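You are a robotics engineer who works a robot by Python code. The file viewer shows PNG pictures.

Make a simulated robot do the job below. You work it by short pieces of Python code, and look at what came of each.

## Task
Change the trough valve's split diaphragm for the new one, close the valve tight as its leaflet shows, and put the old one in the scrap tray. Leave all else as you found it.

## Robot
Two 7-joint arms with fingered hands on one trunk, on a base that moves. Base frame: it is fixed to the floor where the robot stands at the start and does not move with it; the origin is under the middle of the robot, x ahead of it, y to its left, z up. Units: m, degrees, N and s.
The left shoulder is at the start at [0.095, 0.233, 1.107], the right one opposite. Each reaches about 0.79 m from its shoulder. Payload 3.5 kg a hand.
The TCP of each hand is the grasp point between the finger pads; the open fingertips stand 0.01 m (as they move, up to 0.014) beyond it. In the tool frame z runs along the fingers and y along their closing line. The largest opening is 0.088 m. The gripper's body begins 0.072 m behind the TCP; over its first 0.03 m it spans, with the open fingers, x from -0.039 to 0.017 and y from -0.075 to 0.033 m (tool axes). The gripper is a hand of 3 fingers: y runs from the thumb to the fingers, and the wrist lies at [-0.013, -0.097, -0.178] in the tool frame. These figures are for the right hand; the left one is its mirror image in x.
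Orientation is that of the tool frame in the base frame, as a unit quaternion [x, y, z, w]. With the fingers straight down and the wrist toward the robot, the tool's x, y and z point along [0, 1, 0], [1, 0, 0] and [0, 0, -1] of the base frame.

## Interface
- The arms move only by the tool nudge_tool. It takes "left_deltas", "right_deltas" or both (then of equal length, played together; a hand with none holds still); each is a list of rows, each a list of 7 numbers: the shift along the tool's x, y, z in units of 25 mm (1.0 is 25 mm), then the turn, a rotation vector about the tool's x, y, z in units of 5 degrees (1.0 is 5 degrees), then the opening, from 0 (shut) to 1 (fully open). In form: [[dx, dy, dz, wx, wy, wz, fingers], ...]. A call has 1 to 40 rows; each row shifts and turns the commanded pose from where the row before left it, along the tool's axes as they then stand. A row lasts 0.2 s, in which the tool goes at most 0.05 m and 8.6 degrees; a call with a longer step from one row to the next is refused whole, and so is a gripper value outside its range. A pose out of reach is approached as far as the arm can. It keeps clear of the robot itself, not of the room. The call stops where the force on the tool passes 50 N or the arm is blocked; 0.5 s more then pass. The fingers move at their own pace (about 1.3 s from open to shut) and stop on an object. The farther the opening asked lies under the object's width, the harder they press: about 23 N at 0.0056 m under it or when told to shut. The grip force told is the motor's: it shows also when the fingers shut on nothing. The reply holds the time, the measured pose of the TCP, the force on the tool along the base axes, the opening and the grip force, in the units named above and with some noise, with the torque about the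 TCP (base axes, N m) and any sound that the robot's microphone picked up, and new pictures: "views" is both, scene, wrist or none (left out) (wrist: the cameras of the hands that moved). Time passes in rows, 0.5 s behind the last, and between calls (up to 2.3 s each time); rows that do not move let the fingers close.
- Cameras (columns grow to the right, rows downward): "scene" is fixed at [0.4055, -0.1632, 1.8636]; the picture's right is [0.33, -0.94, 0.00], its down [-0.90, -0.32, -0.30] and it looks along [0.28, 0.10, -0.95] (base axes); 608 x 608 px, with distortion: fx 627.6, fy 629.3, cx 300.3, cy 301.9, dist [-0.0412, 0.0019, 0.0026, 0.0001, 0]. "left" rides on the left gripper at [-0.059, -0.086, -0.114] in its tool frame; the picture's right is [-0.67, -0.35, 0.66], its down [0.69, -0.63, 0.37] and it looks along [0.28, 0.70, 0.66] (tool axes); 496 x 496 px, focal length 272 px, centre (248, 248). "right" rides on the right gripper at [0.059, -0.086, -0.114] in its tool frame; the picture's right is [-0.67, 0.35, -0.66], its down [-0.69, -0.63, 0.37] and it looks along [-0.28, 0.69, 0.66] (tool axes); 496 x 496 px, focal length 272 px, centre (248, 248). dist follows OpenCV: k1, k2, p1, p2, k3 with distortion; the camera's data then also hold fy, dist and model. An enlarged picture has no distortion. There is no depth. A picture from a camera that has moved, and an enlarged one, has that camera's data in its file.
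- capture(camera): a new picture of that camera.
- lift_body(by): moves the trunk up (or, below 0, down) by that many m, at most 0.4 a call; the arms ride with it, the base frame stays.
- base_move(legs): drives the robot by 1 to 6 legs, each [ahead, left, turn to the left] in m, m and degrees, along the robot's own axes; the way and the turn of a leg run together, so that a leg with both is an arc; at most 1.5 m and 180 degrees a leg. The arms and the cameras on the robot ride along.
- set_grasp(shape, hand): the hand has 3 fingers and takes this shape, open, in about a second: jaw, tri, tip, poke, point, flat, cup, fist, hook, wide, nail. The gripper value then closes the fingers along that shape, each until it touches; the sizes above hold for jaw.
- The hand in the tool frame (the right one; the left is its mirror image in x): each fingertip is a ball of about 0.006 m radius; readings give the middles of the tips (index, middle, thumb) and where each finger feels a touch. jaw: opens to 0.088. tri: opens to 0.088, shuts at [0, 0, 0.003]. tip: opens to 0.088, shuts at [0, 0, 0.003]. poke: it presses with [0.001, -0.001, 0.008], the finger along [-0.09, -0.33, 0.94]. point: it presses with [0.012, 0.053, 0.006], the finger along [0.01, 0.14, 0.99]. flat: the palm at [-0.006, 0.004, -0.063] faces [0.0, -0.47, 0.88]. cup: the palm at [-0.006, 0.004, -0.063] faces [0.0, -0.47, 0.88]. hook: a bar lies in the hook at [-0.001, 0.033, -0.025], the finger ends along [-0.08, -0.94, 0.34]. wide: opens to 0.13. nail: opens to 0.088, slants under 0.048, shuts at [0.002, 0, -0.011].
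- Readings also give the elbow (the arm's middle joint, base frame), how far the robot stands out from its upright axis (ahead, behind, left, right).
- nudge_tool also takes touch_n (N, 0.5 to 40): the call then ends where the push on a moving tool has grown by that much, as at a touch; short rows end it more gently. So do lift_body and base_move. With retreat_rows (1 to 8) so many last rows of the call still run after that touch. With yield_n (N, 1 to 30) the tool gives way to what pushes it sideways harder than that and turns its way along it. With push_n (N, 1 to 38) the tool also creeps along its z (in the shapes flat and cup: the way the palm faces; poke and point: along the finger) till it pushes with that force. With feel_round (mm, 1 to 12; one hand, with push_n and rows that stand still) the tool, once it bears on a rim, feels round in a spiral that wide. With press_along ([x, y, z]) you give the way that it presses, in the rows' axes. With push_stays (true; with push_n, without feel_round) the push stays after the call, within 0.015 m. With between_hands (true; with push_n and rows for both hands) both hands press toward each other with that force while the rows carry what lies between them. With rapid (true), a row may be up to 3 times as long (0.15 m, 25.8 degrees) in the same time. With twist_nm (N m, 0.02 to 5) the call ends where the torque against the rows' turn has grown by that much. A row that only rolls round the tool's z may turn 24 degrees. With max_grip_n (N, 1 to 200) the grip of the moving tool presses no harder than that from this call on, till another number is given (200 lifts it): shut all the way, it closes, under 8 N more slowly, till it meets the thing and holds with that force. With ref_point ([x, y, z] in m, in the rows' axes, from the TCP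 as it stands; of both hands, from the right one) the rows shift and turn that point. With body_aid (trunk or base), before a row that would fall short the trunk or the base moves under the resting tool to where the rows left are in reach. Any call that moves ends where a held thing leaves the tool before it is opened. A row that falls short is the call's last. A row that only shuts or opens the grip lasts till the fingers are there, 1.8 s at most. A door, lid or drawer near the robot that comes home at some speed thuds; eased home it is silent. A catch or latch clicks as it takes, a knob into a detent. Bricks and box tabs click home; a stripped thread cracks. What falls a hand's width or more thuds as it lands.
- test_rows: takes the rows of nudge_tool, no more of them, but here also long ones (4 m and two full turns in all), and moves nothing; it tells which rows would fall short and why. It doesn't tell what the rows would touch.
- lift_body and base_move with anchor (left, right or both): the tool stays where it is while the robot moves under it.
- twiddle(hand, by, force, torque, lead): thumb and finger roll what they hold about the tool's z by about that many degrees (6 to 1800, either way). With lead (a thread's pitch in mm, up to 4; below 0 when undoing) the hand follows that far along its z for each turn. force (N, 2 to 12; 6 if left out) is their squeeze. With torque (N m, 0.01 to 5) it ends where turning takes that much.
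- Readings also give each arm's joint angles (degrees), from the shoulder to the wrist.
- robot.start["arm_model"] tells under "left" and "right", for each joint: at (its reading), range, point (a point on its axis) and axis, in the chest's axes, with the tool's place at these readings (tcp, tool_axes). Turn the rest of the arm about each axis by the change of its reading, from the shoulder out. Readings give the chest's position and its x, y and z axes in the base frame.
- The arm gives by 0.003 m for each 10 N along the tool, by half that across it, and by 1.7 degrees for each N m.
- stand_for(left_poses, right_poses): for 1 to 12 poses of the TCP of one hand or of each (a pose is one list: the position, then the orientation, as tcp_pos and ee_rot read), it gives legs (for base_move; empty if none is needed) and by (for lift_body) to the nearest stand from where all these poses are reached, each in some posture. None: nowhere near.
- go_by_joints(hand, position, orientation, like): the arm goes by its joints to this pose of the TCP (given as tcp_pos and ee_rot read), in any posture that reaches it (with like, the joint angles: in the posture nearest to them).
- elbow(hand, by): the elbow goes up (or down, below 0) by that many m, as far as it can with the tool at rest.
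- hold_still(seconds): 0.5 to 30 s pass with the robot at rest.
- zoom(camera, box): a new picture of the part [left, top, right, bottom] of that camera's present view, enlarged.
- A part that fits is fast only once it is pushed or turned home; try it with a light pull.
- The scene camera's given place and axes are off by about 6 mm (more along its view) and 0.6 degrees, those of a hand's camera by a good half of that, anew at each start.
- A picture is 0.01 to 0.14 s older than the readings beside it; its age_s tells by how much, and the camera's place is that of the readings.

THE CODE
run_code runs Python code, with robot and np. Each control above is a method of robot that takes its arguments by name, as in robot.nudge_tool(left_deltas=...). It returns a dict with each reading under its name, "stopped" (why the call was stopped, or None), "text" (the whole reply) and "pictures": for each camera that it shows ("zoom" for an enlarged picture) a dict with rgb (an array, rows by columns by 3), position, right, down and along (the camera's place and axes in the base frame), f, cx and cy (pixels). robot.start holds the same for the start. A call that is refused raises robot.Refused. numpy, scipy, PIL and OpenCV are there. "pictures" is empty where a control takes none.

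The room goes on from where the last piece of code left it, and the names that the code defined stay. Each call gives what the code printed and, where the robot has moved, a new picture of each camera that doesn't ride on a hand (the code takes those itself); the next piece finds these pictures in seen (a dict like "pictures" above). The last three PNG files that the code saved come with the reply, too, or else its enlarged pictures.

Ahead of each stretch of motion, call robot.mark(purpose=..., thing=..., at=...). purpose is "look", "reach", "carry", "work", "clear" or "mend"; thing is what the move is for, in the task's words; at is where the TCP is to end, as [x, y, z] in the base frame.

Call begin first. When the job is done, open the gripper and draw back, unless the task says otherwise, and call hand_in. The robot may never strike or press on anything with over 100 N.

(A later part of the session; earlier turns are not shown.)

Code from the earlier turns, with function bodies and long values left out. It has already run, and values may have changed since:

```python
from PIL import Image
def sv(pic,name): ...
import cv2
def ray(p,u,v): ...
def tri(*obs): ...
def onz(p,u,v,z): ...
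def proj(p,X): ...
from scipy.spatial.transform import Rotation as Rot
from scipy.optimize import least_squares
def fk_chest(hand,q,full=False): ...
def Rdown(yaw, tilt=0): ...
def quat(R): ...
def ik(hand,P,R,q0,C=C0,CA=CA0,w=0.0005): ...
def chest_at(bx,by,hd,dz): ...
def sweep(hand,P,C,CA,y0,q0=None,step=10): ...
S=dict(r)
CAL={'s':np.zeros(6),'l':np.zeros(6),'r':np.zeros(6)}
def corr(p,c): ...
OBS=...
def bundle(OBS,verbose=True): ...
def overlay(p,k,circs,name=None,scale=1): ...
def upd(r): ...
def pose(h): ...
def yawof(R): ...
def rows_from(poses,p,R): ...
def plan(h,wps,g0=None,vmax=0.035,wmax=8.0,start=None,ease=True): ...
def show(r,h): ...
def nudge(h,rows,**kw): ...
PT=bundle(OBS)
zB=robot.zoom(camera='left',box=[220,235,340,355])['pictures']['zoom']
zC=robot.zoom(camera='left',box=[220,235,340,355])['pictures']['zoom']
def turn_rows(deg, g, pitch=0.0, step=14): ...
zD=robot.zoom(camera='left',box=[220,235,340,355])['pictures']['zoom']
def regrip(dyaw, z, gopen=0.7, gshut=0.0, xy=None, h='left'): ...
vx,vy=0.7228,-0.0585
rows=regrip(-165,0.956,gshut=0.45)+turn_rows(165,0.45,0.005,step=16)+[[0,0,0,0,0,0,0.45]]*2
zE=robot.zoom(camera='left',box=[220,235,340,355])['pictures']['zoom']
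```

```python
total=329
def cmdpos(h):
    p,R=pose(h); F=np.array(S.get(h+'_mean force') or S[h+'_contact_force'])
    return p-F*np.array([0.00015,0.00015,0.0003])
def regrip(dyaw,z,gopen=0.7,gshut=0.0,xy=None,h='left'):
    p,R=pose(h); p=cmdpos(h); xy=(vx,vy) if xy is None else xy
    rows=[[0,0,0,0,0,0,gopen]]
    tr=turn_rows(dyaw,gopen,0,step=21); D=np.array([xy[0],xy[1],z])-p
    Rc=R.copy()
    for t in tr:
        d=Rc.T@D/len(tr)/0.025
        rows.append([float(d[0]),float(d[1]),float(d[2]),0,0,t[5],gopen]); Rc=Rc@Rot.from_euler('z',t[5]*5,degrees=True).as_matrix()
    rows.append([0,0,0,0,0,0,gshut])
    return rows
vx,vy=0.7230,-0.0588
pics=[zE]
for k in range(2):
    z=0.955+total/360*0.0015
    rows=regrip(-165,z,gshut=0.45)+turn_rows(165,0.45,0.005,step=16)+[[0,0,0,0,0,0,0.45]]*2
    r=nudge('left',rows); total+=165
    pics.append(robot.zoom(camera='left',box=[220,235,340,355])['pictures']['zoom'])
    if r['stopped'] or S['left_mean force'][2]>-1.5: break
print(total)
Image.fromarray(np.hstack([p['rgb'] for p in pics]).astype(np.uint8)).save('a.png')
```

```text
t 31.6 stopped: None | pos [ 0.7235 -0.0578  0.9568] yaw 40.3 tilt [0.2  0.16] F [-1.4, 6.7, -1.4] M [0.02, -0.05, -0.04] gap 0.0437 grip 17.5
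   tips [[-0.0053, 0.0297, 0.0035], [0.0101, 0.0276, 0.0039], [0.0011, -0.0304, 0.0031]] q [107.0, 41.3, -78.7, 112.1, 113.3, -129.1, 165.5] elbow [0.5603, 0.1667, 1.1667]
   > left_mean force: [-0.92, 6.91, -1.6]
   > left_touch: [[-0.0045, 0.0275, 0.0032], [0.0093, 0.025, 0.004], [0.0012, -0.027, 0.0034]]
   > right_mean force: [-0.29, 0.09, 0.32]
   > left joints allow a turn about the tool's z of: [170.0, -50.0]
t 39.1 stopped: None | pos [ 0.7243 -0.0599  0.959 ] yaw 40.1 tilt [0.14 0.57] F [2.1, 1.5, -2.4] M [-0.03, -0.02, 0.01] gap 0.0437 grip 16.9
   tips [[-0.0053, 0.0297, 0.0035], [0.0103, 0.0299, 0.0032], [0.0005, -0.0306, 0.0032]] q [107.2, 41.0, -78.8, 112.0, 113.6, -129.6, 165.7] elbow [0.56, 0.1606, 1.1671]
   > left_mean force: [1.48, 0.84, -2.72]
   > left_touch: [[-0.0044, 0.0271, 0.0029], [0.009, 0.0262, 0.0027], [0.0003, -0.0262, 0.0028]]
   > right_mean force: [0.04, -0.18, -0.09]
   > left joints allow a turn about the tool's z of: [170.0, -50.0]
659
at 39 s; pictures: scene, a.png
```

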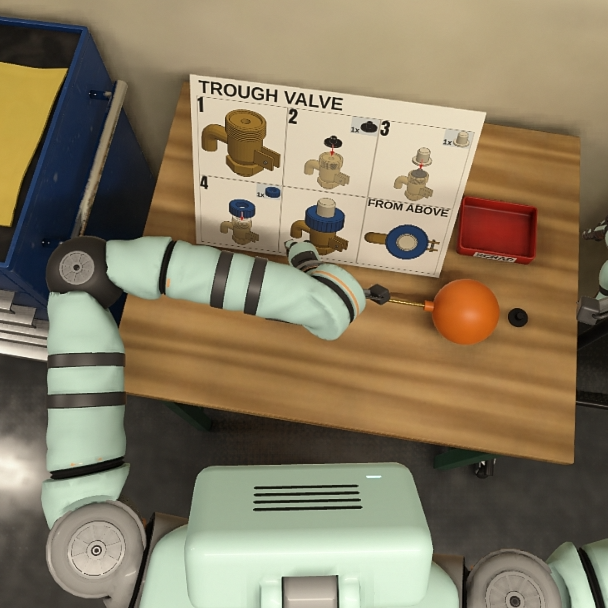

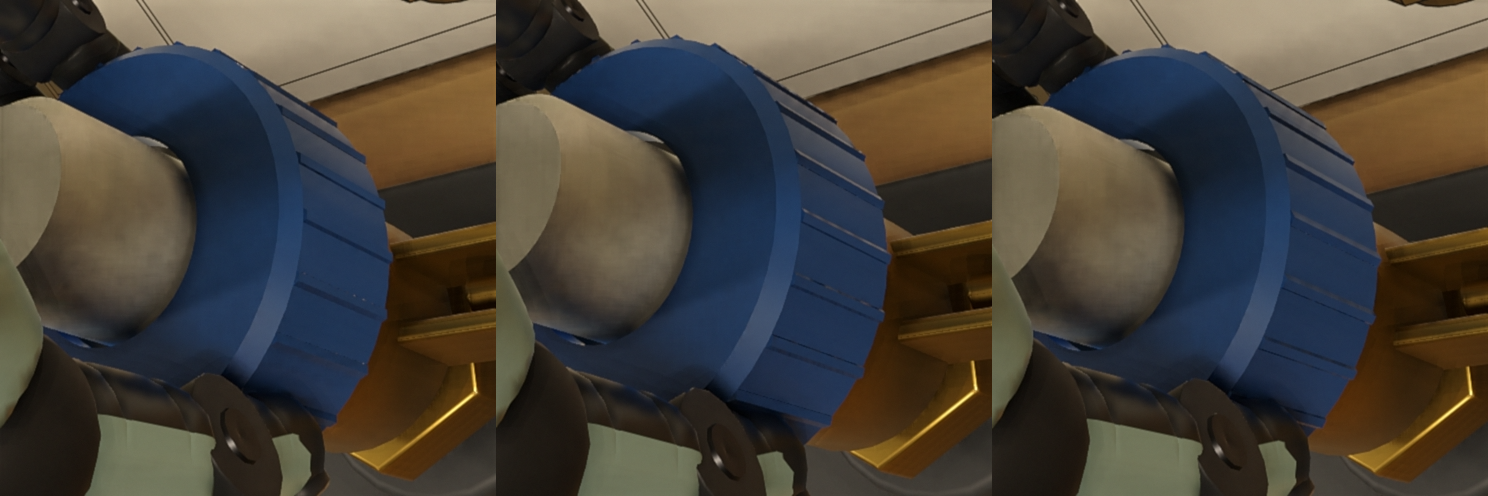

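```python
def stroke(dz=-0.0016,g=0.45,deg=165,pitch=0.005):
    tr=turn_rows(-deg,0.7,0,step=21)
    for t in tr: t[2]=-dz/len(tr)/0.025
    return [[0,0,0,0,0,0,0.7]]+tr+[[0,0,0,0,0,0,g]]+turn_rows(deg,g,pitch,step=16)+[[0,0,0,0,0,0,g]]*2
pics=pics[-1:]
for k in range(2):
    r=nudge('left',stroke()); total+=165
    pics.append(robot.zoom(camera='left',box=[220,235,340,355])['pictures']['zoom'])
    if r['stopped'] or S['left_mean force'][2]>-1.3: break
print(total)
Image.fromarray(np.hstack([p['rgb'] for p in pics]).astype(np.uint8)).save('a.png')
```

```text
t 46.2 stopped: None | pos [ 0.7234 -0.0586  0.9601] yaw 40.2 tilt [0.14 0.31] F [-0.8, 2.9, -3.9] M [-0.02, 0.05, -0.01] gap 0.0444 grip 19.1
   tips [[-0.005, 0.0307, 0.0037], [0.0103, 0.0299, 0.0032], [0.0002, -0.0289, 0.0029]] q [108.6, 41.6, -79.6, 112.3, 114.0, -128.2, 165.3] elbow [0.562, 0.1632, 1.1667]
   > left_mean force: [-0.07, 3.83, -2.18]
   > left_touch: [[-0.0042, 0.0279, 0.0032], [0.0072, 0.027, 0.0027], [0.0001, -0.0261, 0.0022]]
   > right_mean force: [0.08, -0.14, 0.12]
   > left joints allow a turn about the tool's z of: [170.0, -50.0]
t 53.8 stopped: None | pos [ 0.7238 -0.0604  0.9608] yaw 40.2 tilt [0.35 0.22] F [2.4, 0.4, -2.8] M [-0.02, 0.05, -0.03] gap 0.044 grip 19.7
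   tips [[-0.0049, 0.0296, 0.0037], [0.0103, 0.0299, 0.0032], [0.0001, -0.0311, 0.0021]] q [109.7, 41.9, -80.3, 112.5, 113.8, -127.0, 164.8] elbow [0.5628, 0.1647, 1.1744]
   > left_mean force: [2.04, 1.14, -2.88]
   > left_touch: [[-0.0041, 0.0269, 0.003], [0.0086, 0.0256, 0.0031], [-0.0005, -0.0267, 0.0018]]
   > right_mean force: [0.19, 0.17, -0.29]
   > left joints allow a turn about the tool's z of: [170.0, -50.0]
989
at 54 s; pictures: scene, a.png
```

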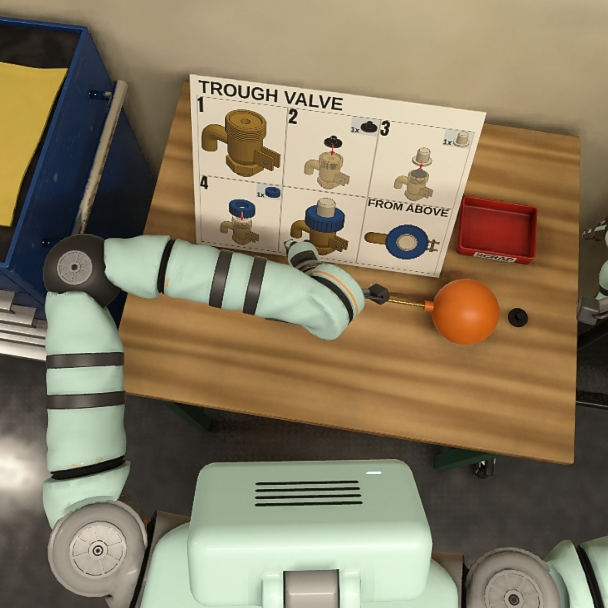

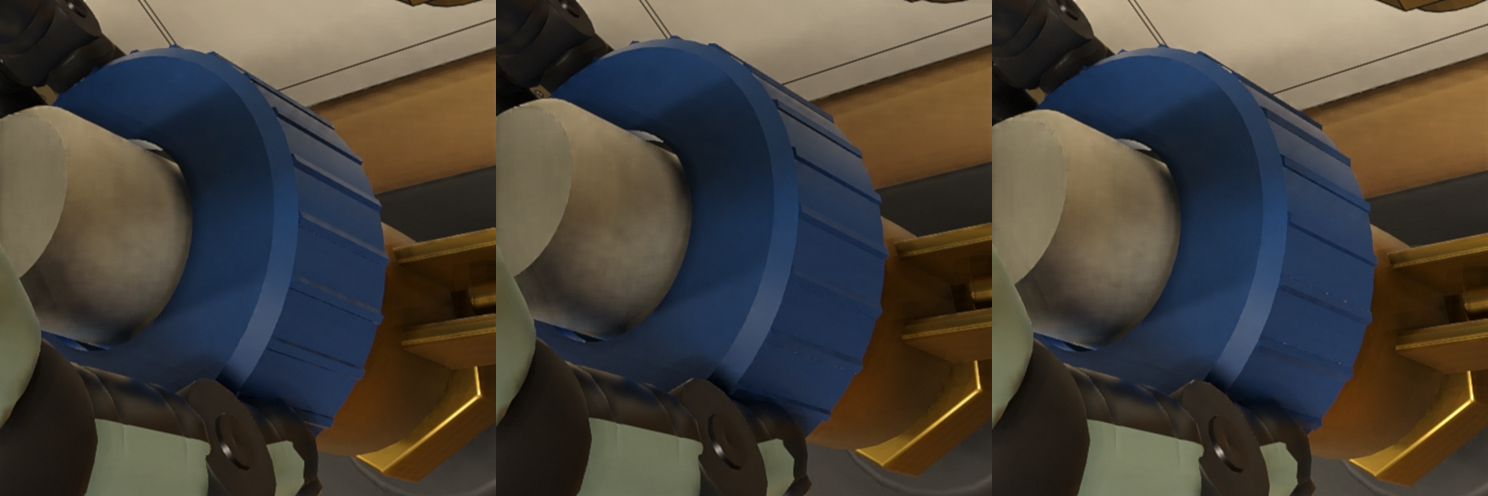

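```python
pics=pics[-1:]
for k in range(2):
    r=nudge('left',stroke()); total+=165
    pics.append(robot.zoom(camera='left',box=[220,235,340,355])['pictures']['zoom'])
    if r['stopped'] or S['left_mean force'][2]>-1.3: break
print(total)
Image.fromarray(np.hstack([p['rgb'] for p in pics]).astype(np.uint8)).save('a.png')
```

```text
t 60.6 stopped: None | pos [ 0.7219 -0.0582  0.9605] yaw 40.2 tilt [0.19 0.42] F [0.9, 2.6, 0.1] M [0.03, -0.01, 0.02] gap 0.0441 grip 18.9
   tips [[-0.0035, 0.0311, 0.0036], [0.0099, 0.0296, 0.0023], [-0.001, -0.0304, 0.0034]] q [109.5, 41.7, -80.5, 112.3, 113.8, -127.0, 164.7] elbow [0.5627, 0.1607, 1.1739]
   > left_mean force: [0.26, 4.09, -0.7]
   > left_touch: [[-0.004, 0.0284, 0.0027], [0.0078, 0.0265, 0.0026], [-0.0014, -0.0263, 0.0031]]
   > right_mean force: [0.05, 0.09, 0.34]
   > left joints allow a turn about the tool's z of: [170.0, -50.0]
1154
at 61 s; pictures: scene, a.png
```

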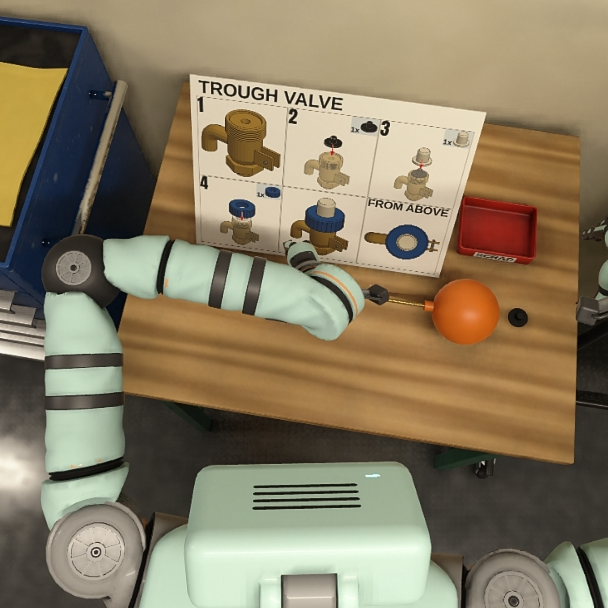

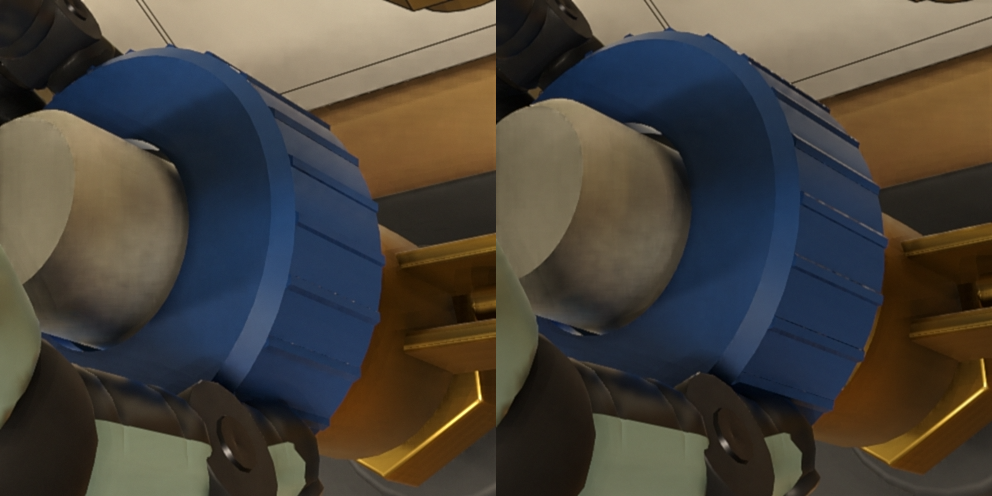

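```python
ringoff=pose('left'); 
p,R=pose('left')
robot.mark(purpose='carry',thing='blue ring nut of the trough valve',at=[0.7225,-0.058,1.01])
d=R.T@np.array([0,0.0007,0.001])/0.025
rows=[[float(d[0]),float(d[1]),float(d[2]),0,0,0,0.45]]+[[0,0,-0.002/0.025,0,0,0,0.45]]*4
r=nudge('left',rows,touch_n=5)
zF=robot.zoom(camera='left',box=[200,220,360,380])['pictures']['zoom']; sv(zF,'a.png')
```

```text
t 61.9 stopped: None | pos [ 0.7234 -0.0606  0.9698] yaw 40.2 tilt [0.14 0.31] F [0.7, 0.0, 0.0] M [-0.03, -0.02, 0.01] gap 0.0448 grip 19.3
   tips [[-0.0055, 0.0313, 0.0042], [0.0099, 0.0296, 0.0023], [-0.001, -0.0304, 0.0034]] q [110.6, 42.0, -80.2, 111.9, 115.0, -127.1, 164.0] elbow [0.5588, 0.162, 1.1789]
   > left_touch: [[-0.0047, 0.0284, 0.0036], [0.0074, 0.0262, 0.0025], [-0.0011, -0.0254, 0.0035]]
   > left joints allow a turn about the tool's z of: [170.0, -50.0]
at 62 s; pictures: scene, a.png
```

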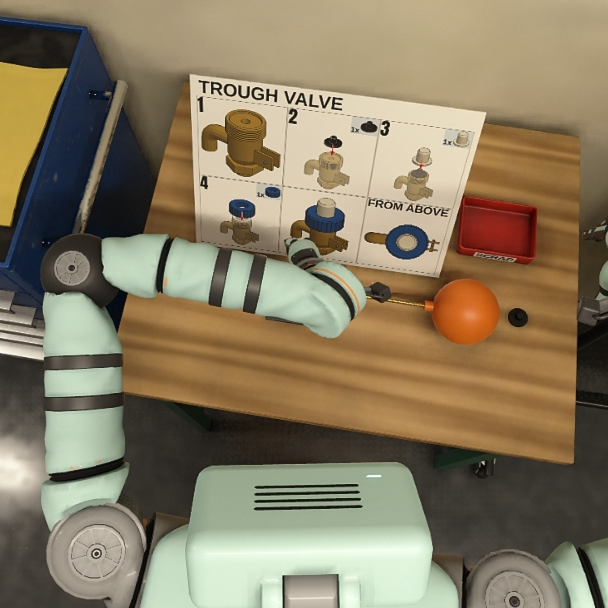

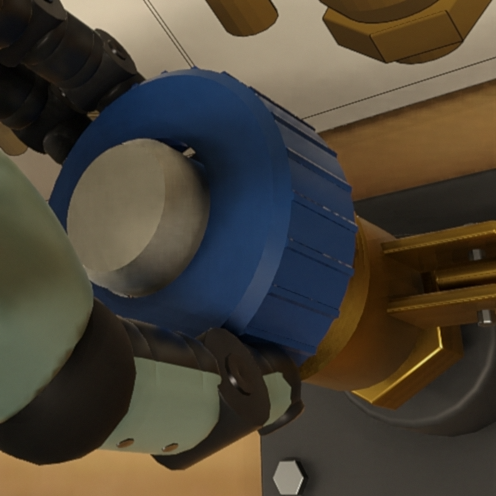

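```python
pL,RL=pose('left'); ringfree=(pL.copy(),RL.copy())
PARK=[0.665,0.125,1.035]
rowsL=plan('left',[([pL[0],pL[1],0.99],40,0.45),([pL[0],pL[1],1.012],39,0.45),([0.70,0.02,1.04],10,0.45),(PARK,-30,0.45)],vmax=0.022)
rowsR=plan('right',[([0.745,-0.22,1.10],14,0.8),([0.7228,-0.0585,1.02],15,0.55)],g0=1.0,vmax=0.035)
print(len(rowsL),len(rowsR))
n=max(len(rowsL),len(rowsR))+6
RL_=rowsL+[[0,0,0,0,0,0,0.45]]*(n-len(rowsL)); RR_=[[0,0,0,0,0,0,1.0]]*(n-len(rowsR))+rowsR
def integ(rows,p,R):
    out=[]
    for r_ in rows:
        p=p+R@np.array(r_[:3])*0.025; R=R@Rot.from_rotvec(np.radians(np.array(r_[3:6])*5)).as_matrix(); out.append((p,R))
    return out
keyL=np.array([[0,0,0],[0,0.05,0],[-0.059,-0.086,-0.114],[0.013,-0.097,-0.178],[0,-0.02,-0.08]]); keyR=keyL*[-1,1,1]
for (a,Ra),(b,Rb) in zip(integ(RL_,*pose('left')),integ(RR_,*pose('right'))):
    A=a+keyL@Ra.T;B=b+keyR@Rb.T
    print(a,b,np.linalg.norm(A[:,None]-B[None],axis=2).min().round(3))
print(robot.test_rows(left_deltas=RL_,right_deltas=RR_)['text'])
```

```text
14 11
[ 0.7234 -0.0606  0.9816] [ 0.7761 -0.4028  1.1597] 0.262
[ 0.7234 -0.0606  0.9964] [ 0.7761 -0.4028  1.1597] 0.259
[ 0.7234 -0.0606  1.0121] [ 0.7761 -0.4028  1.1597] 0.251
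[ 0.7217 -0.0544  1.0213] [ 0.7761 -0.4028  1.1597] 0.252
[ 0.7169 -0.0377  1.0296] [ 0.7761 -0.4028  1.1597] 0.266
[ 0.7102 -0.0144  1.036 ] [ 0.7761 -0.4028  1.1597] 0.291
[0.7031 0.0099 1.0396] [ 0.7761 -0.4028  1.1597] 0.323
[0.6969 0.0299 1.04  ] [ 0.7761 -0.4028  1.1597] 0.352
[0.6909 0.0488 1.0399] [ 0.7761 -0.4028  1.1597] 0.382
[0.6849 0.0671 1.0395] [ 0.7718 -0.3797  1.1538] 0.388
[0.6792 0.0842 1.0388] [ 0.7667 -0.351   1.1457] 0.387
[0.6738 0.0999 1.0378] [ 0.7609 -0.318   1.1355] 0.379
[0.669  0.1136 1.0364] [ 0.7549 -0.2822  1.1233] 0.365
[0.665 0.125 1.035] [ 0.7488 -0.2448  1.1097] 0.346
[0.665 0.125 1.035] [ 0.7431 -0.2073  1.0949] 0.306
[0.665 0.125 1.035] [ 0.7377 -0.1709  1.0789] 0.268
[0.665 0.125 1.035] [ 0.7329 -0.1367  1.0625] 0.232
[0.665 0.125 1.035] [ 0.7288 -0.1058  1.0465] 0.2
[0.665 0.125 1.035] [ 0.7254 -0.0794  1.032 ] 0.174
[0.665 0.125 1.035] [ 0.7228 -0.0585  1.02  ] 0.155
every row is in reach
left fingertips at the last pose, as now bent (base frame): [[0.689, 0.106, 1.031], [0.695, 0.12, 1.032], [0.638, 0.14, 1.032]]
right fingertips at the last pose, as now bent (base frame): [[0.769, -0.039, 1.021], [0.774, -0.053, 1.02], [0.675, -0.069, 1.022]]
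at 62 s; pictures: scene
```

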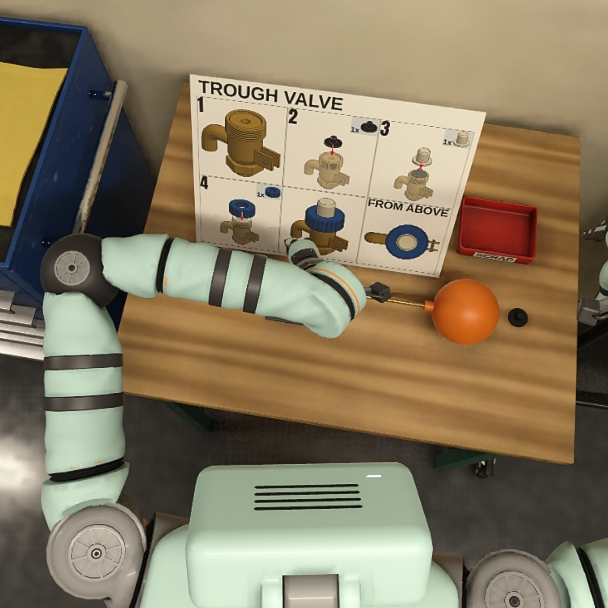

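```python
pre=[[0,0,-0.004/0.025,0,0,0,0.45],[0,0,-0.007/0.025,0,0,0,0.45]]
st=integ(pre,*pose('left'))[-1]
rowsL=pre+plan('left',[([pL[0],pL[1],0.995],40,0.45),([pL[0],pL[1],1.012],39,0.45),([0.70,0.02,1.04],10,0.45),(PARK,-30,0.45)],vmax=0.022,start=st)
n=len(rowsL)+5
RL_=rowsL+[[0,0,0,0,0,0,0.45]]*(n-len(rowsL)); RR_=[[0,0,0,0,0,0,1.0]]*(n-len(rowsR))+rowsR
robot.mark(purpose='carry',thing='blue ring nut (held aside by the left hand)',at=PARK)
r=upd(robot.nudge_tool(left_deltas=RL_,right_deltas=RR_,views='wrist')); show(r,'left'); show(r,'right')
l4=r['pictures']['left'];r4=r['pictures']['right']
def zoom_at(cam,X,half):
    p=robot.capture(camera=cam)['pictures'][cam]
    k=cam[0]; u,v=proj(corr(p,CAL[k]),X); W=p['rgb'].shape[0]
    u=min(max(u,half),W-half); v=min(max(v,half),W-half)
    return robot.zoom(camera=cam,box=[int(u-half),int(v-half),int(u+half),int(v+half)])['pictures']['zoom']
zl4=zoom_at('left',[vx,vy,0.96],45); zr4=zoom_at('right',[vx,vy,0.96],70)
Image.fromarray(np.hstack([l4['rgb'],r4['rgb']]).astype(np.uint8)).save('a.png')
cs=[(vx,vy,0.984,0.0115)]
overlay(zl4,'l',cs,'b.png',2); overlay(zr4,'r',cs,'c.png',2)
```

```text
t 67.2 stopped: None | pos [0.6633 0.1254 1.0354] yaw -29.6 tilt [-0.14 -0.21] F [0.0, 0.9, -0.9] M [0.0, -0.05, -0.02] gap 0.044 grip 19.2
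   tips [[-0.0042, 0.03, 0.004], [0.0095, 0.0293, 0.0034], [0.0003, -0.0301, 0.0029]] q [57.1, 75.7, -13.0, 118.6, 122.0, -99.2, 41.8] elbow [0.3806, 0.3301, 1.0735]
   > left_touch: [[-0.0041, 0.027, 0.0039], [0.008, 0.026, 0.0027], [0.0001, -0.0266, 0.003]]
   > left joints allow a turn about the tool's z of: [60.0, -90.0]
   > right joints allow a turn about the tool's z of: [90.0, -50.0]
t 67.2 stopped: None | pos [ 0.7236 -0.0567  1.0215] yaw 14.7 tilt [0.16 0.02] F [-0.9, -0.8, 0.7] M [0.01, -0.02, 0.0] gap 0.0487 grip 0.0
   tips [[0.0046, 0.0295, 0.0041], [-0.0101, 0.0298, 0.0019], [0.0005, -0.0306, 0.0032]] q [114.7, 34.9, -73.8, 103.4, -145.9, 109.5, -124.2] elbow [0.6772, -0.3786, 1.1947]
   > left_touch: [[-0.0041, 0.027, 0.0039], [0.008, 0.026, 0.0027], [0.0001, -0.0266, 0.003]]
   > left joints allow a turn about the tool's z of: [60.0, -90.0]
   > right joints allow a turn about the tool's z of: [90.0, -50.0]
at 67 s; pictures: scene, a.png, b.png, c.png
```

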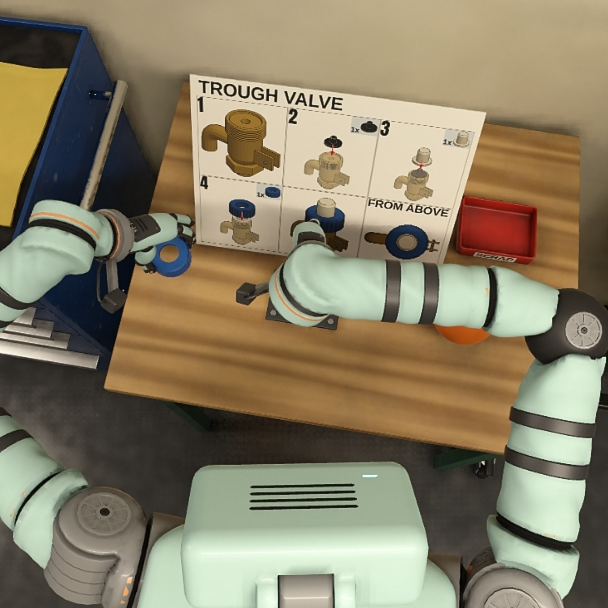

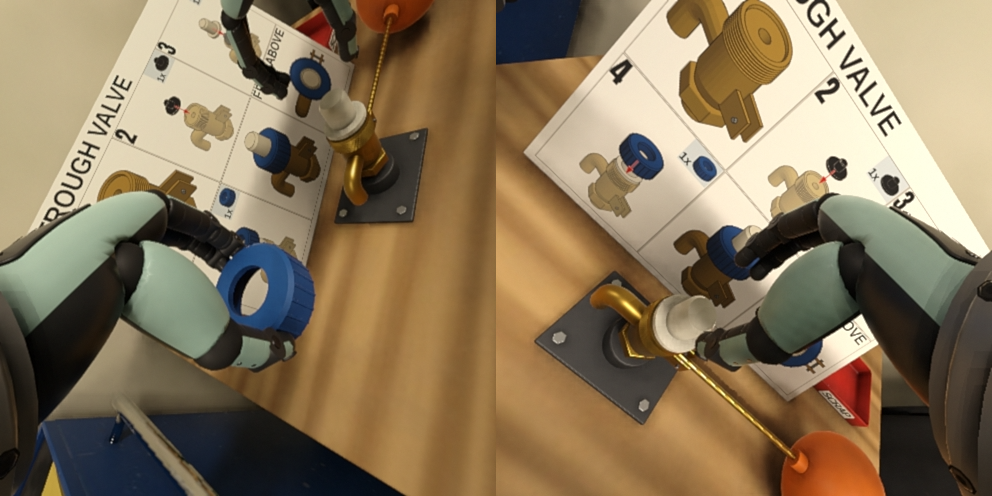

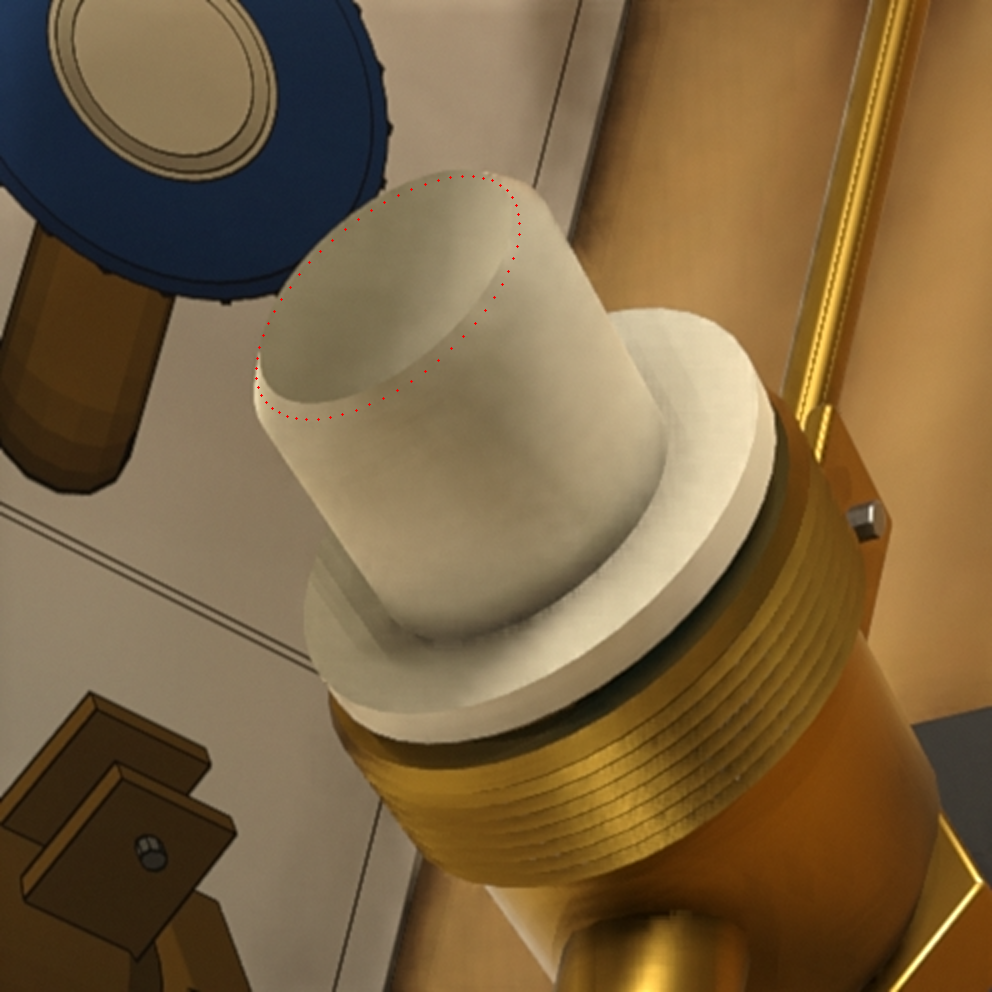

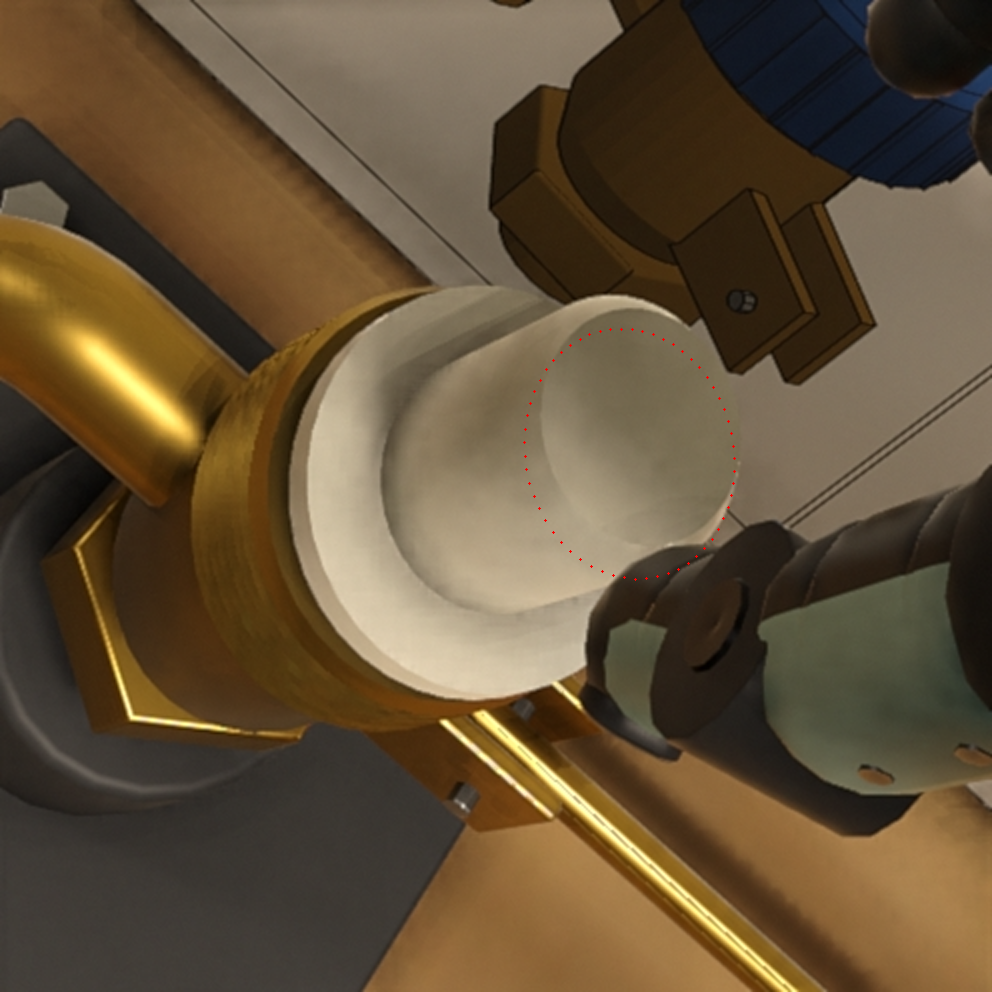

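```python
zl4b=robot.zoom(camera='left',box=[305,80,455,230])['pictures']['zoom']
zr4b=robot.zoom(camera='right',box=[35,255,225,445])['pictures']['zoom']
for z_,k,nm in((zl4b,'l','a.png'),(zr4b,'r','b.png')):
    overlay(z_,k,[],nm,2)
    q=corr(z_,CAL[k])
    for n in('bnl','bnr','bfl','bfr','cnl','cnr','ptop'): print(k,n,proj(q,PT[n])*2+0.5)
```

```text
l bnl [634.8736 858.1409]
l bnr [720.4551 373.3328]
l bfl [252.8062 877.3578]
l bfr [351.0056 457.9364]
l cnl [711.2651 929.9798]
l cnr [809.9317 319.9816]
l ptop [175.3274 135.7869]
r bnl [144.3489 443.1488]
r bnr [585.7026 793.1204]
r bfl [444.3502 161.9596]
r bfr [790.4706 476.7541]
r cnl [ 15.2849 462.9763]
r cnr [581.4178 896.3569]
r ptop [882.3199 328.0827]
at 67 s; pictures: a.png, b.png
```

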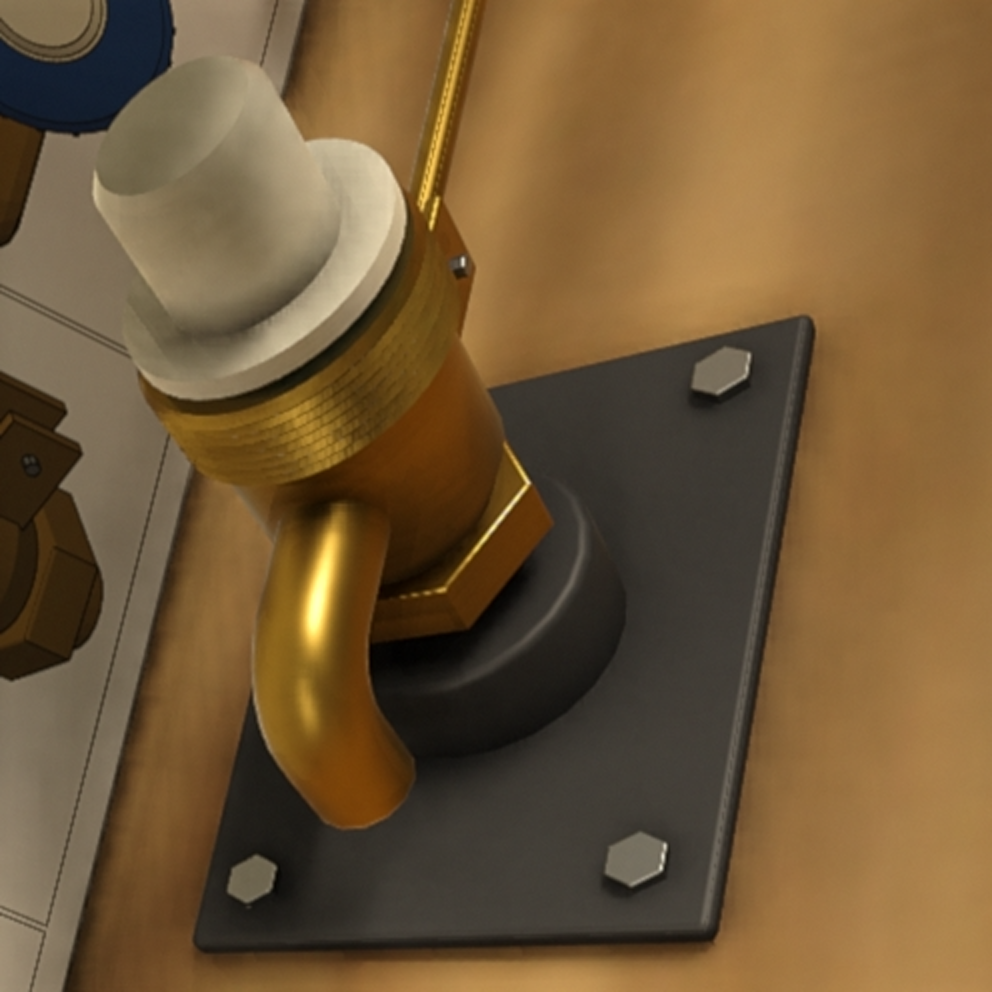

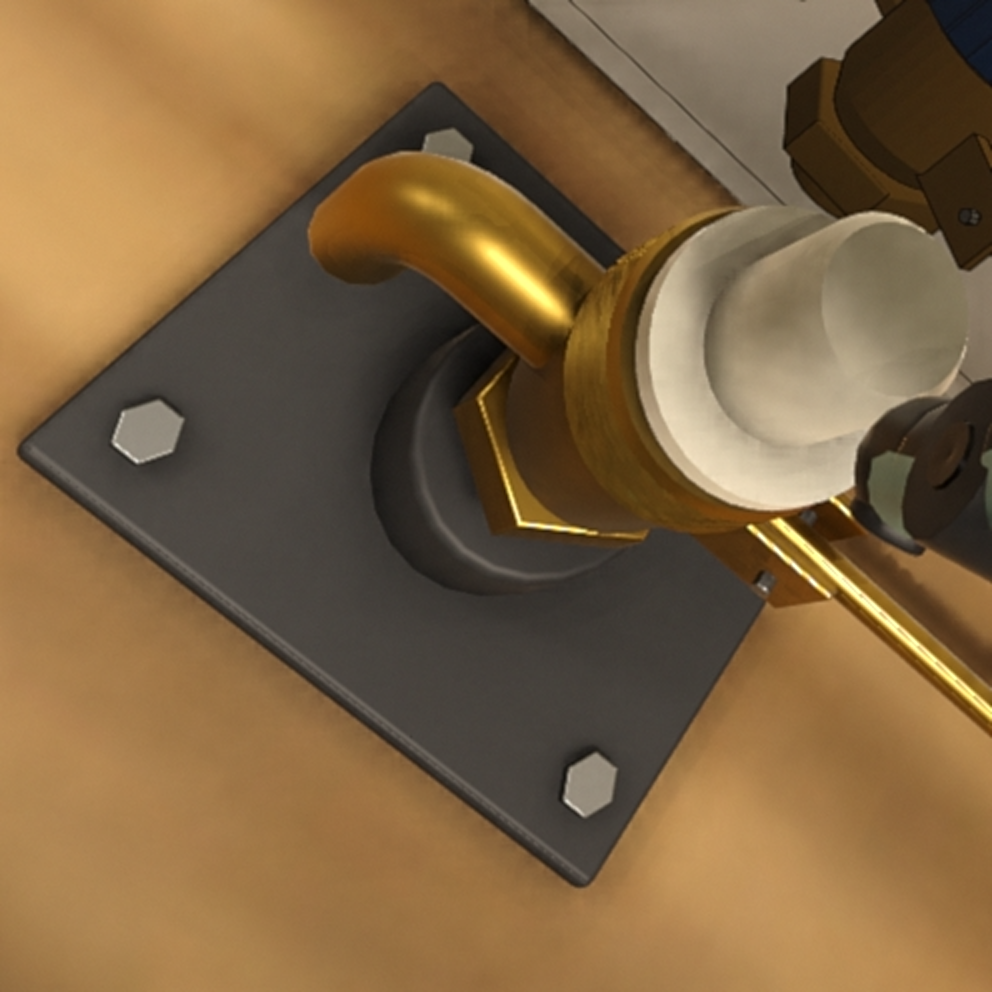

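```python
def h2(u,v): return ((u-0.5)/2,(v-0.5)/2)
for n,uv in {'bnl':(635,859),'bnr':(721,372),'bfl':(251,878),'ptop':(170,126)}.items(): OBS[n].append(('l',zl4b)+h2(*uv))
for n,uv in {'bnl':(148,430),'bnr':(590,783),'ptop':(895,308)}.items(): OBS[n].append(('r',zr4b)+h2(*uv))
VIEW={}
def vkey(p): return tuple(np.round(p['position'],4))
def bundle(OBS,verbose=True):
    names=list(OBS)
    X0=np.array([tri(*[(corr(o[1],CAL[o[0]]),)+o[2:] for o in OBS[n]])[0] for n in names])
    vs=sorted({vkey(o[1]) for n in names for o in OBS[n] if o[0]!='s'}); nv=len(vs)
    def f(x):
        c={'s':x[:6],'l':x[6:12],'r':x[12:18]};D=x[18:18+6*nv].reshape(-1,6);X=x[18+6*nv:].reshape(-1,3);res=[];cache={}
        for n,Xi in zip(names,X):
            for k,p,u,v in OBS[n]:
                if id(p) not in cache: cache[id(p)]=corr(p,c[k]+(0 if k=='s' else D[vs.index(vkey(p))]))
                o,d=ray(cache[id(p)],u,v);e=Xi-o;L=e@d;e=e-d*L
                sg=np.hypot(L*1.5/p['f'],0.0002 if n[0] in 'bdp' else 0.0008)
                res+=list(e/sg)
        res+=list(c['s']/[.004,.004,.008,.007,.007,.007])+list(c['l']/[.0022,.0022,.004,.004,.004,.004])+list(c['r']/[.0022,.0022,.004,.004,.004,.004])
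        res+=list((D/[.0006,.0006,.0006,.002,.002,.002]).ravel())
        return np.array(res)
    s=least_squares(f,np.r_[CAL['s'],CAL['l'],CAL['r'],np.zeros(6*nv),X0.ravel()],loss='soft_l1',x_scale=0.01,max_nfev=25)
    sd=np.sqrt(np.diag(np.linalg.inv(s.jac.T@s.jac)))
    CAL.update(s=s.x[:6],l=s.x[6:12],r=s.x[12:18])
    for v_,d_ in zip(vs,s.x[18:18+6*nv].reshape(-1,6)): VIEW[v_]=d_
    P=dict(zip(names,s.x[18+6*nv:].reshape(-1,3)))
    if verbose:
        print('cost',s.cost,CAL)
        for i,n in enumerate(names):
            if n[0] in 'bdp': print(n,P[n],sd[18+6*nv+3*i:21+6*nv+3*i])
        print({k:v.round(4) for k,v in VIEW.items()})
    return P
def cc(p,k): return corr(p,CAL[k]+VIEW.get(vkey(p),0))
PT=bundle(OBS)
print(np.mean([PT[n] for n in('bnl','bnr','bfl','bfr')],0))
def overlay(p,k,circs,name=None,scale=1):
    q=cc(p,k); im=np.ascontiguousarray(p['rgb'].astype(np.uint8)).copy()
    if scale!=1: im=cv2.resize(im,None,fx=scale,fy=scale,interpolation=cv2.INTER_CUBIC)
    for (x,y,z,r) in circs:
        for a in np.radians(np.arange(0,360,6)):
            u,v=(proj(q,[x+r*np.cos(a),y+r*np.sin(a),z])+0.5)*scale-0.5
            cv2.circle(im,(int(round(u)),int(round(v))),1,(255,0,0),-1)
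    if name: Image.fromarray(im).save(name)
    return im
ax,ay,az=PT['ptop']
cs=[(ax,ay,az,0.011),(ax,ay,az-0.0245,0.013),(ax,ay,az-0.0245,0.020),(ax,ay,az-0.0275,0.020),(ax,ay,az-0.030,0.021)]
overlay(zl4,'l',cs,'b.png',2); overlay(zr4,'r',cs,'c.png',2)
```

```text
cost 16.037018797749706 {'s': array([-0.0005, -0.0017,  0.0081,  0.0074, -0.0007, -0.0047]), 'l': array([-0.0001,  0.0001, -0.    , -0.0025,  0.0025, -0.0015]), 'r': array([ 0.0001,  0.0014, -0.0047,  0.0015, -0.0005,  0.0099])}
bnl [ 0.681  -0.0171  0.8593] [0.0007 0.0007 0.0026]
bnr [ 0.6988 -0.1113  0.8591] [0.0009 0.0009 0.0026]
bfl [ 0.7459 -0.0049  0.8597] [0.0009 0.0008 0.0028]
bfr [ 0.7639 -0.0989  0.8587] [0.0014 0.001  0.0034]
ptop [ 0.7221 -0.0585  0.9852] [0.0007 0.0007 0.0022]
dtop [ 0.8139 -0.4054  0.8631] [0.0019 0.0015 0.0037]
ddisc [ 0.8134 -0.405   0.853 ] [0.0019 0.0015 0.0037]
{(np.float64(0.3759), np.float64(0.0982), np.float64(1.2004)): array([-0.0002,  0.0001, -0.    , -0.0005, -0.0004, -0.0006]), (np.float64(0.3891), np.float64(-0.2387), np.float64(1.2747)): array([ 0.0001, -0.0001, -0.    ,  0.0006, -0.0007,  0.0007]), (np.float64(0.5588), np.float64(0.1179), np.float64(1.1487)): array([ 0.0002,  0.0001,  0.0002, -0.0002,  0.0001,  0.0002]), (np.float64(0.5975), np.float64(-0.0345), np.float64(1.1995)): array([ 0.0001, -0.0001, -0.0001,  0.0002,  0.0006,  0.0001]), (np.float64(0.6256), np.float64(-0.0201), np.float64(1.1352)): array([-0.0001,  0.0003,  0.    , -0.0004,  0.0001, -0.0004]), (np.float64(0.6819), np.float64(-0.362), np.float64(1.2739)): array([ 0.    , -0.    , -0.0001,  0.0002,  0.0004,  0.0006]), (np.float64(0.7204), np.float64(0.048), np.float64(1.1206)): array([-0.0001, -0.0001, -0.0001, -0.0001,  0.0003, -0.    ])}
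[ 0.7224 -0.058   0.8592]
at 67 s; pictures: b.png, c.png
```

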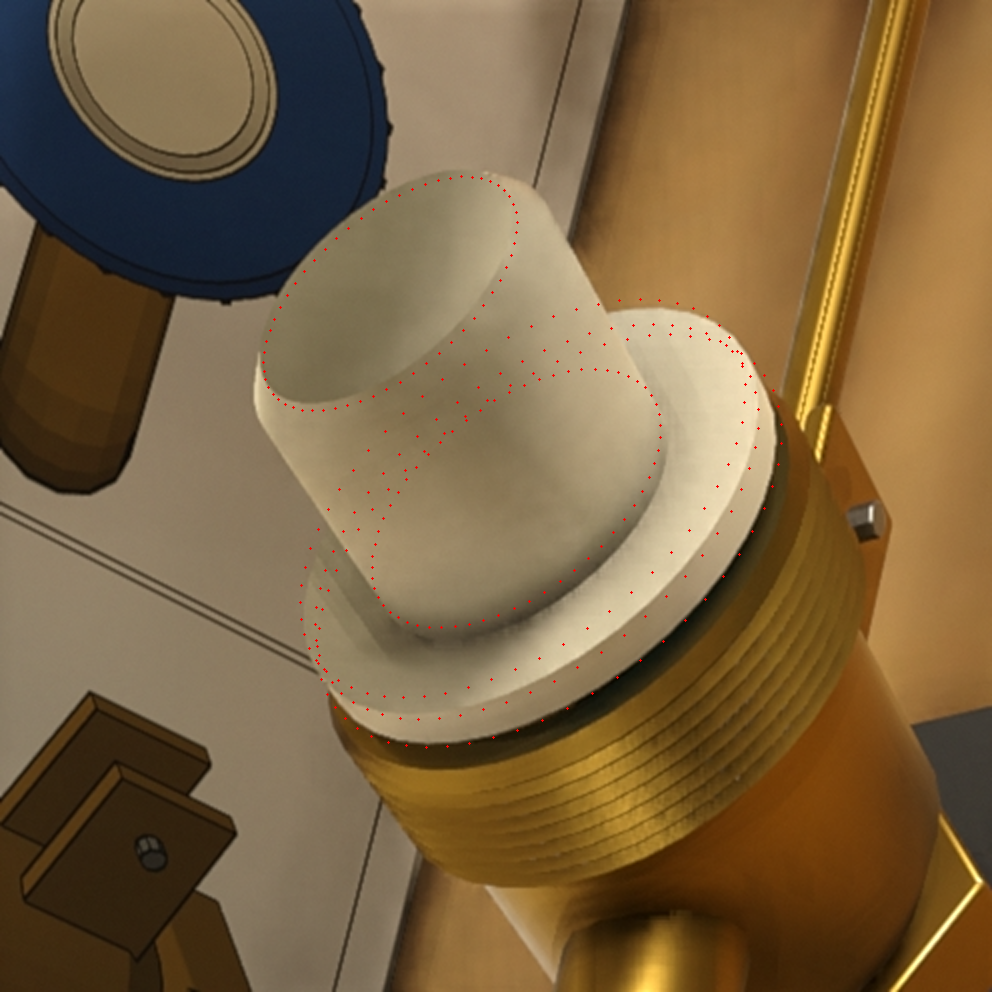

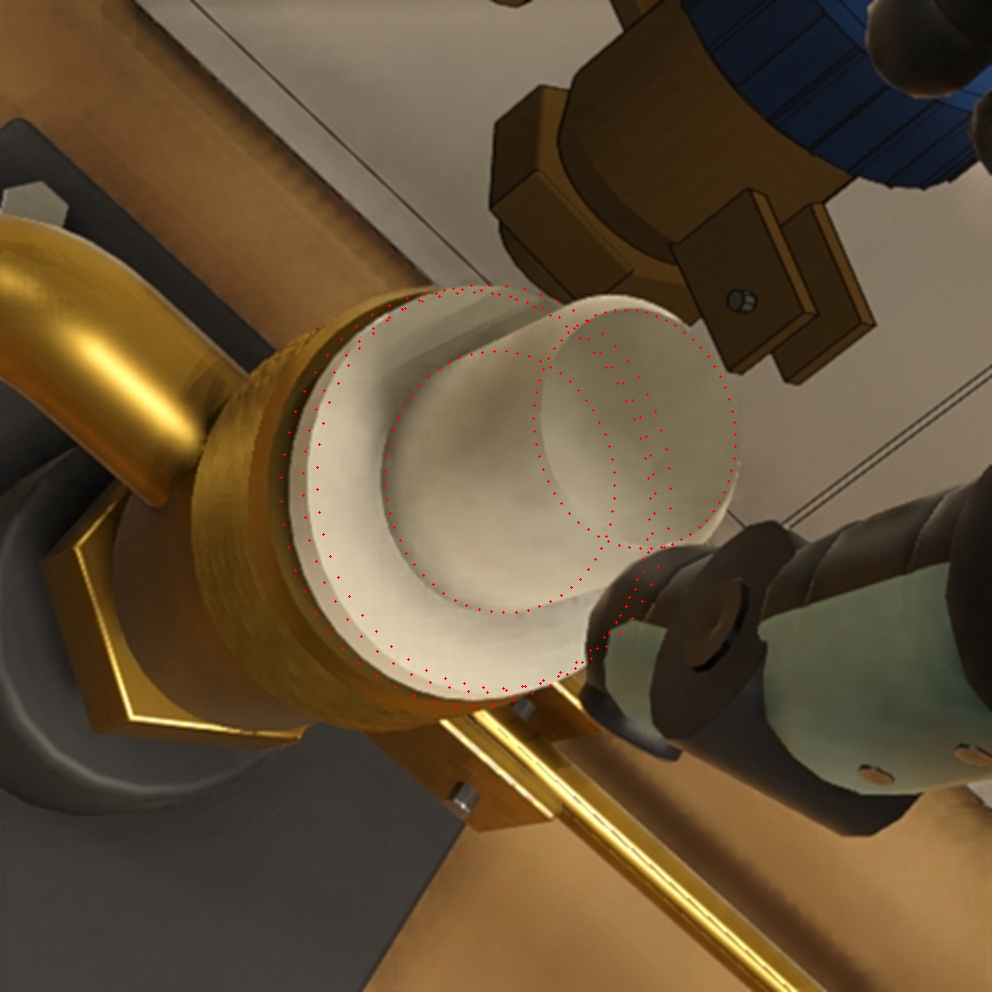

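```python
vx,vy=0.7223,-0.0584
def tcp_for(X,yaw,off=(-0.0015,0,0)): return np.array(X)-Rdown(yaw)@np.array(off)
G=tcp_for([vx,vy,0.976],15)
robot.mark(purpose='reach',thing='white plunger',at=list(G))
rows=plan('right',[([G[0],G[1],0.998],15,0.52),(G,15,0.48)],vmax=0.014)+[[0,0,0,0,0,0,0.0],[0,0,0,0,0,0,0.0]]
r=nudge('right',rows,max_grip_n=12)
plunger_grip=pose('right')
zr5=zoom_at('right',[vx,vy,0.97],70); zl5=zoom_at('left',[vx,vy,0.965],45)
Image.fromarray(np.hstack([zl5['rgb'],zr5['rgb']]).astype(np.uint8)).save('a.png')
```

```text
t 70.0 stopped: None | pos [ 0.7203 -0.057   0.9754] yaw 15.3 tilt [0.16 0.02] F [0.3, 0.0, -0.2] M [0.04, -0.01, -0.03] gap 0.0188 grip 11.9
   tips [[0.0052, 0.0128, 0.0031], [-0.009, 0.0155, 0.0032], [-0.0002, -0.0166, 0.0023]] q [112.1, 34.0, -78.9, 105.7, -147.4, 104.1, -117.7] elbow [0.6809, -0.377, 1.1838]
   > left_mean force: [0.11, 0.29, -0.04]
   > left_touch: [[-0.0038, 0.0276, 0.0041], [0.0074, 0.0263, 0.0033], [0.0001, -0.0273, 0.0035]]
   > right_mean force: [0.31, 0.45, 0.29]
   > right_touch: [[0.0026, 0.0098, 0.0033], [-0.0082, 0.0108, 0.003], [-0.0011, -0.0123, 0.0021]]
   > right joints allow a turn about the tool's z of: [110.0, -50.0]
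at 70 s; pictures: scene, a.png
```

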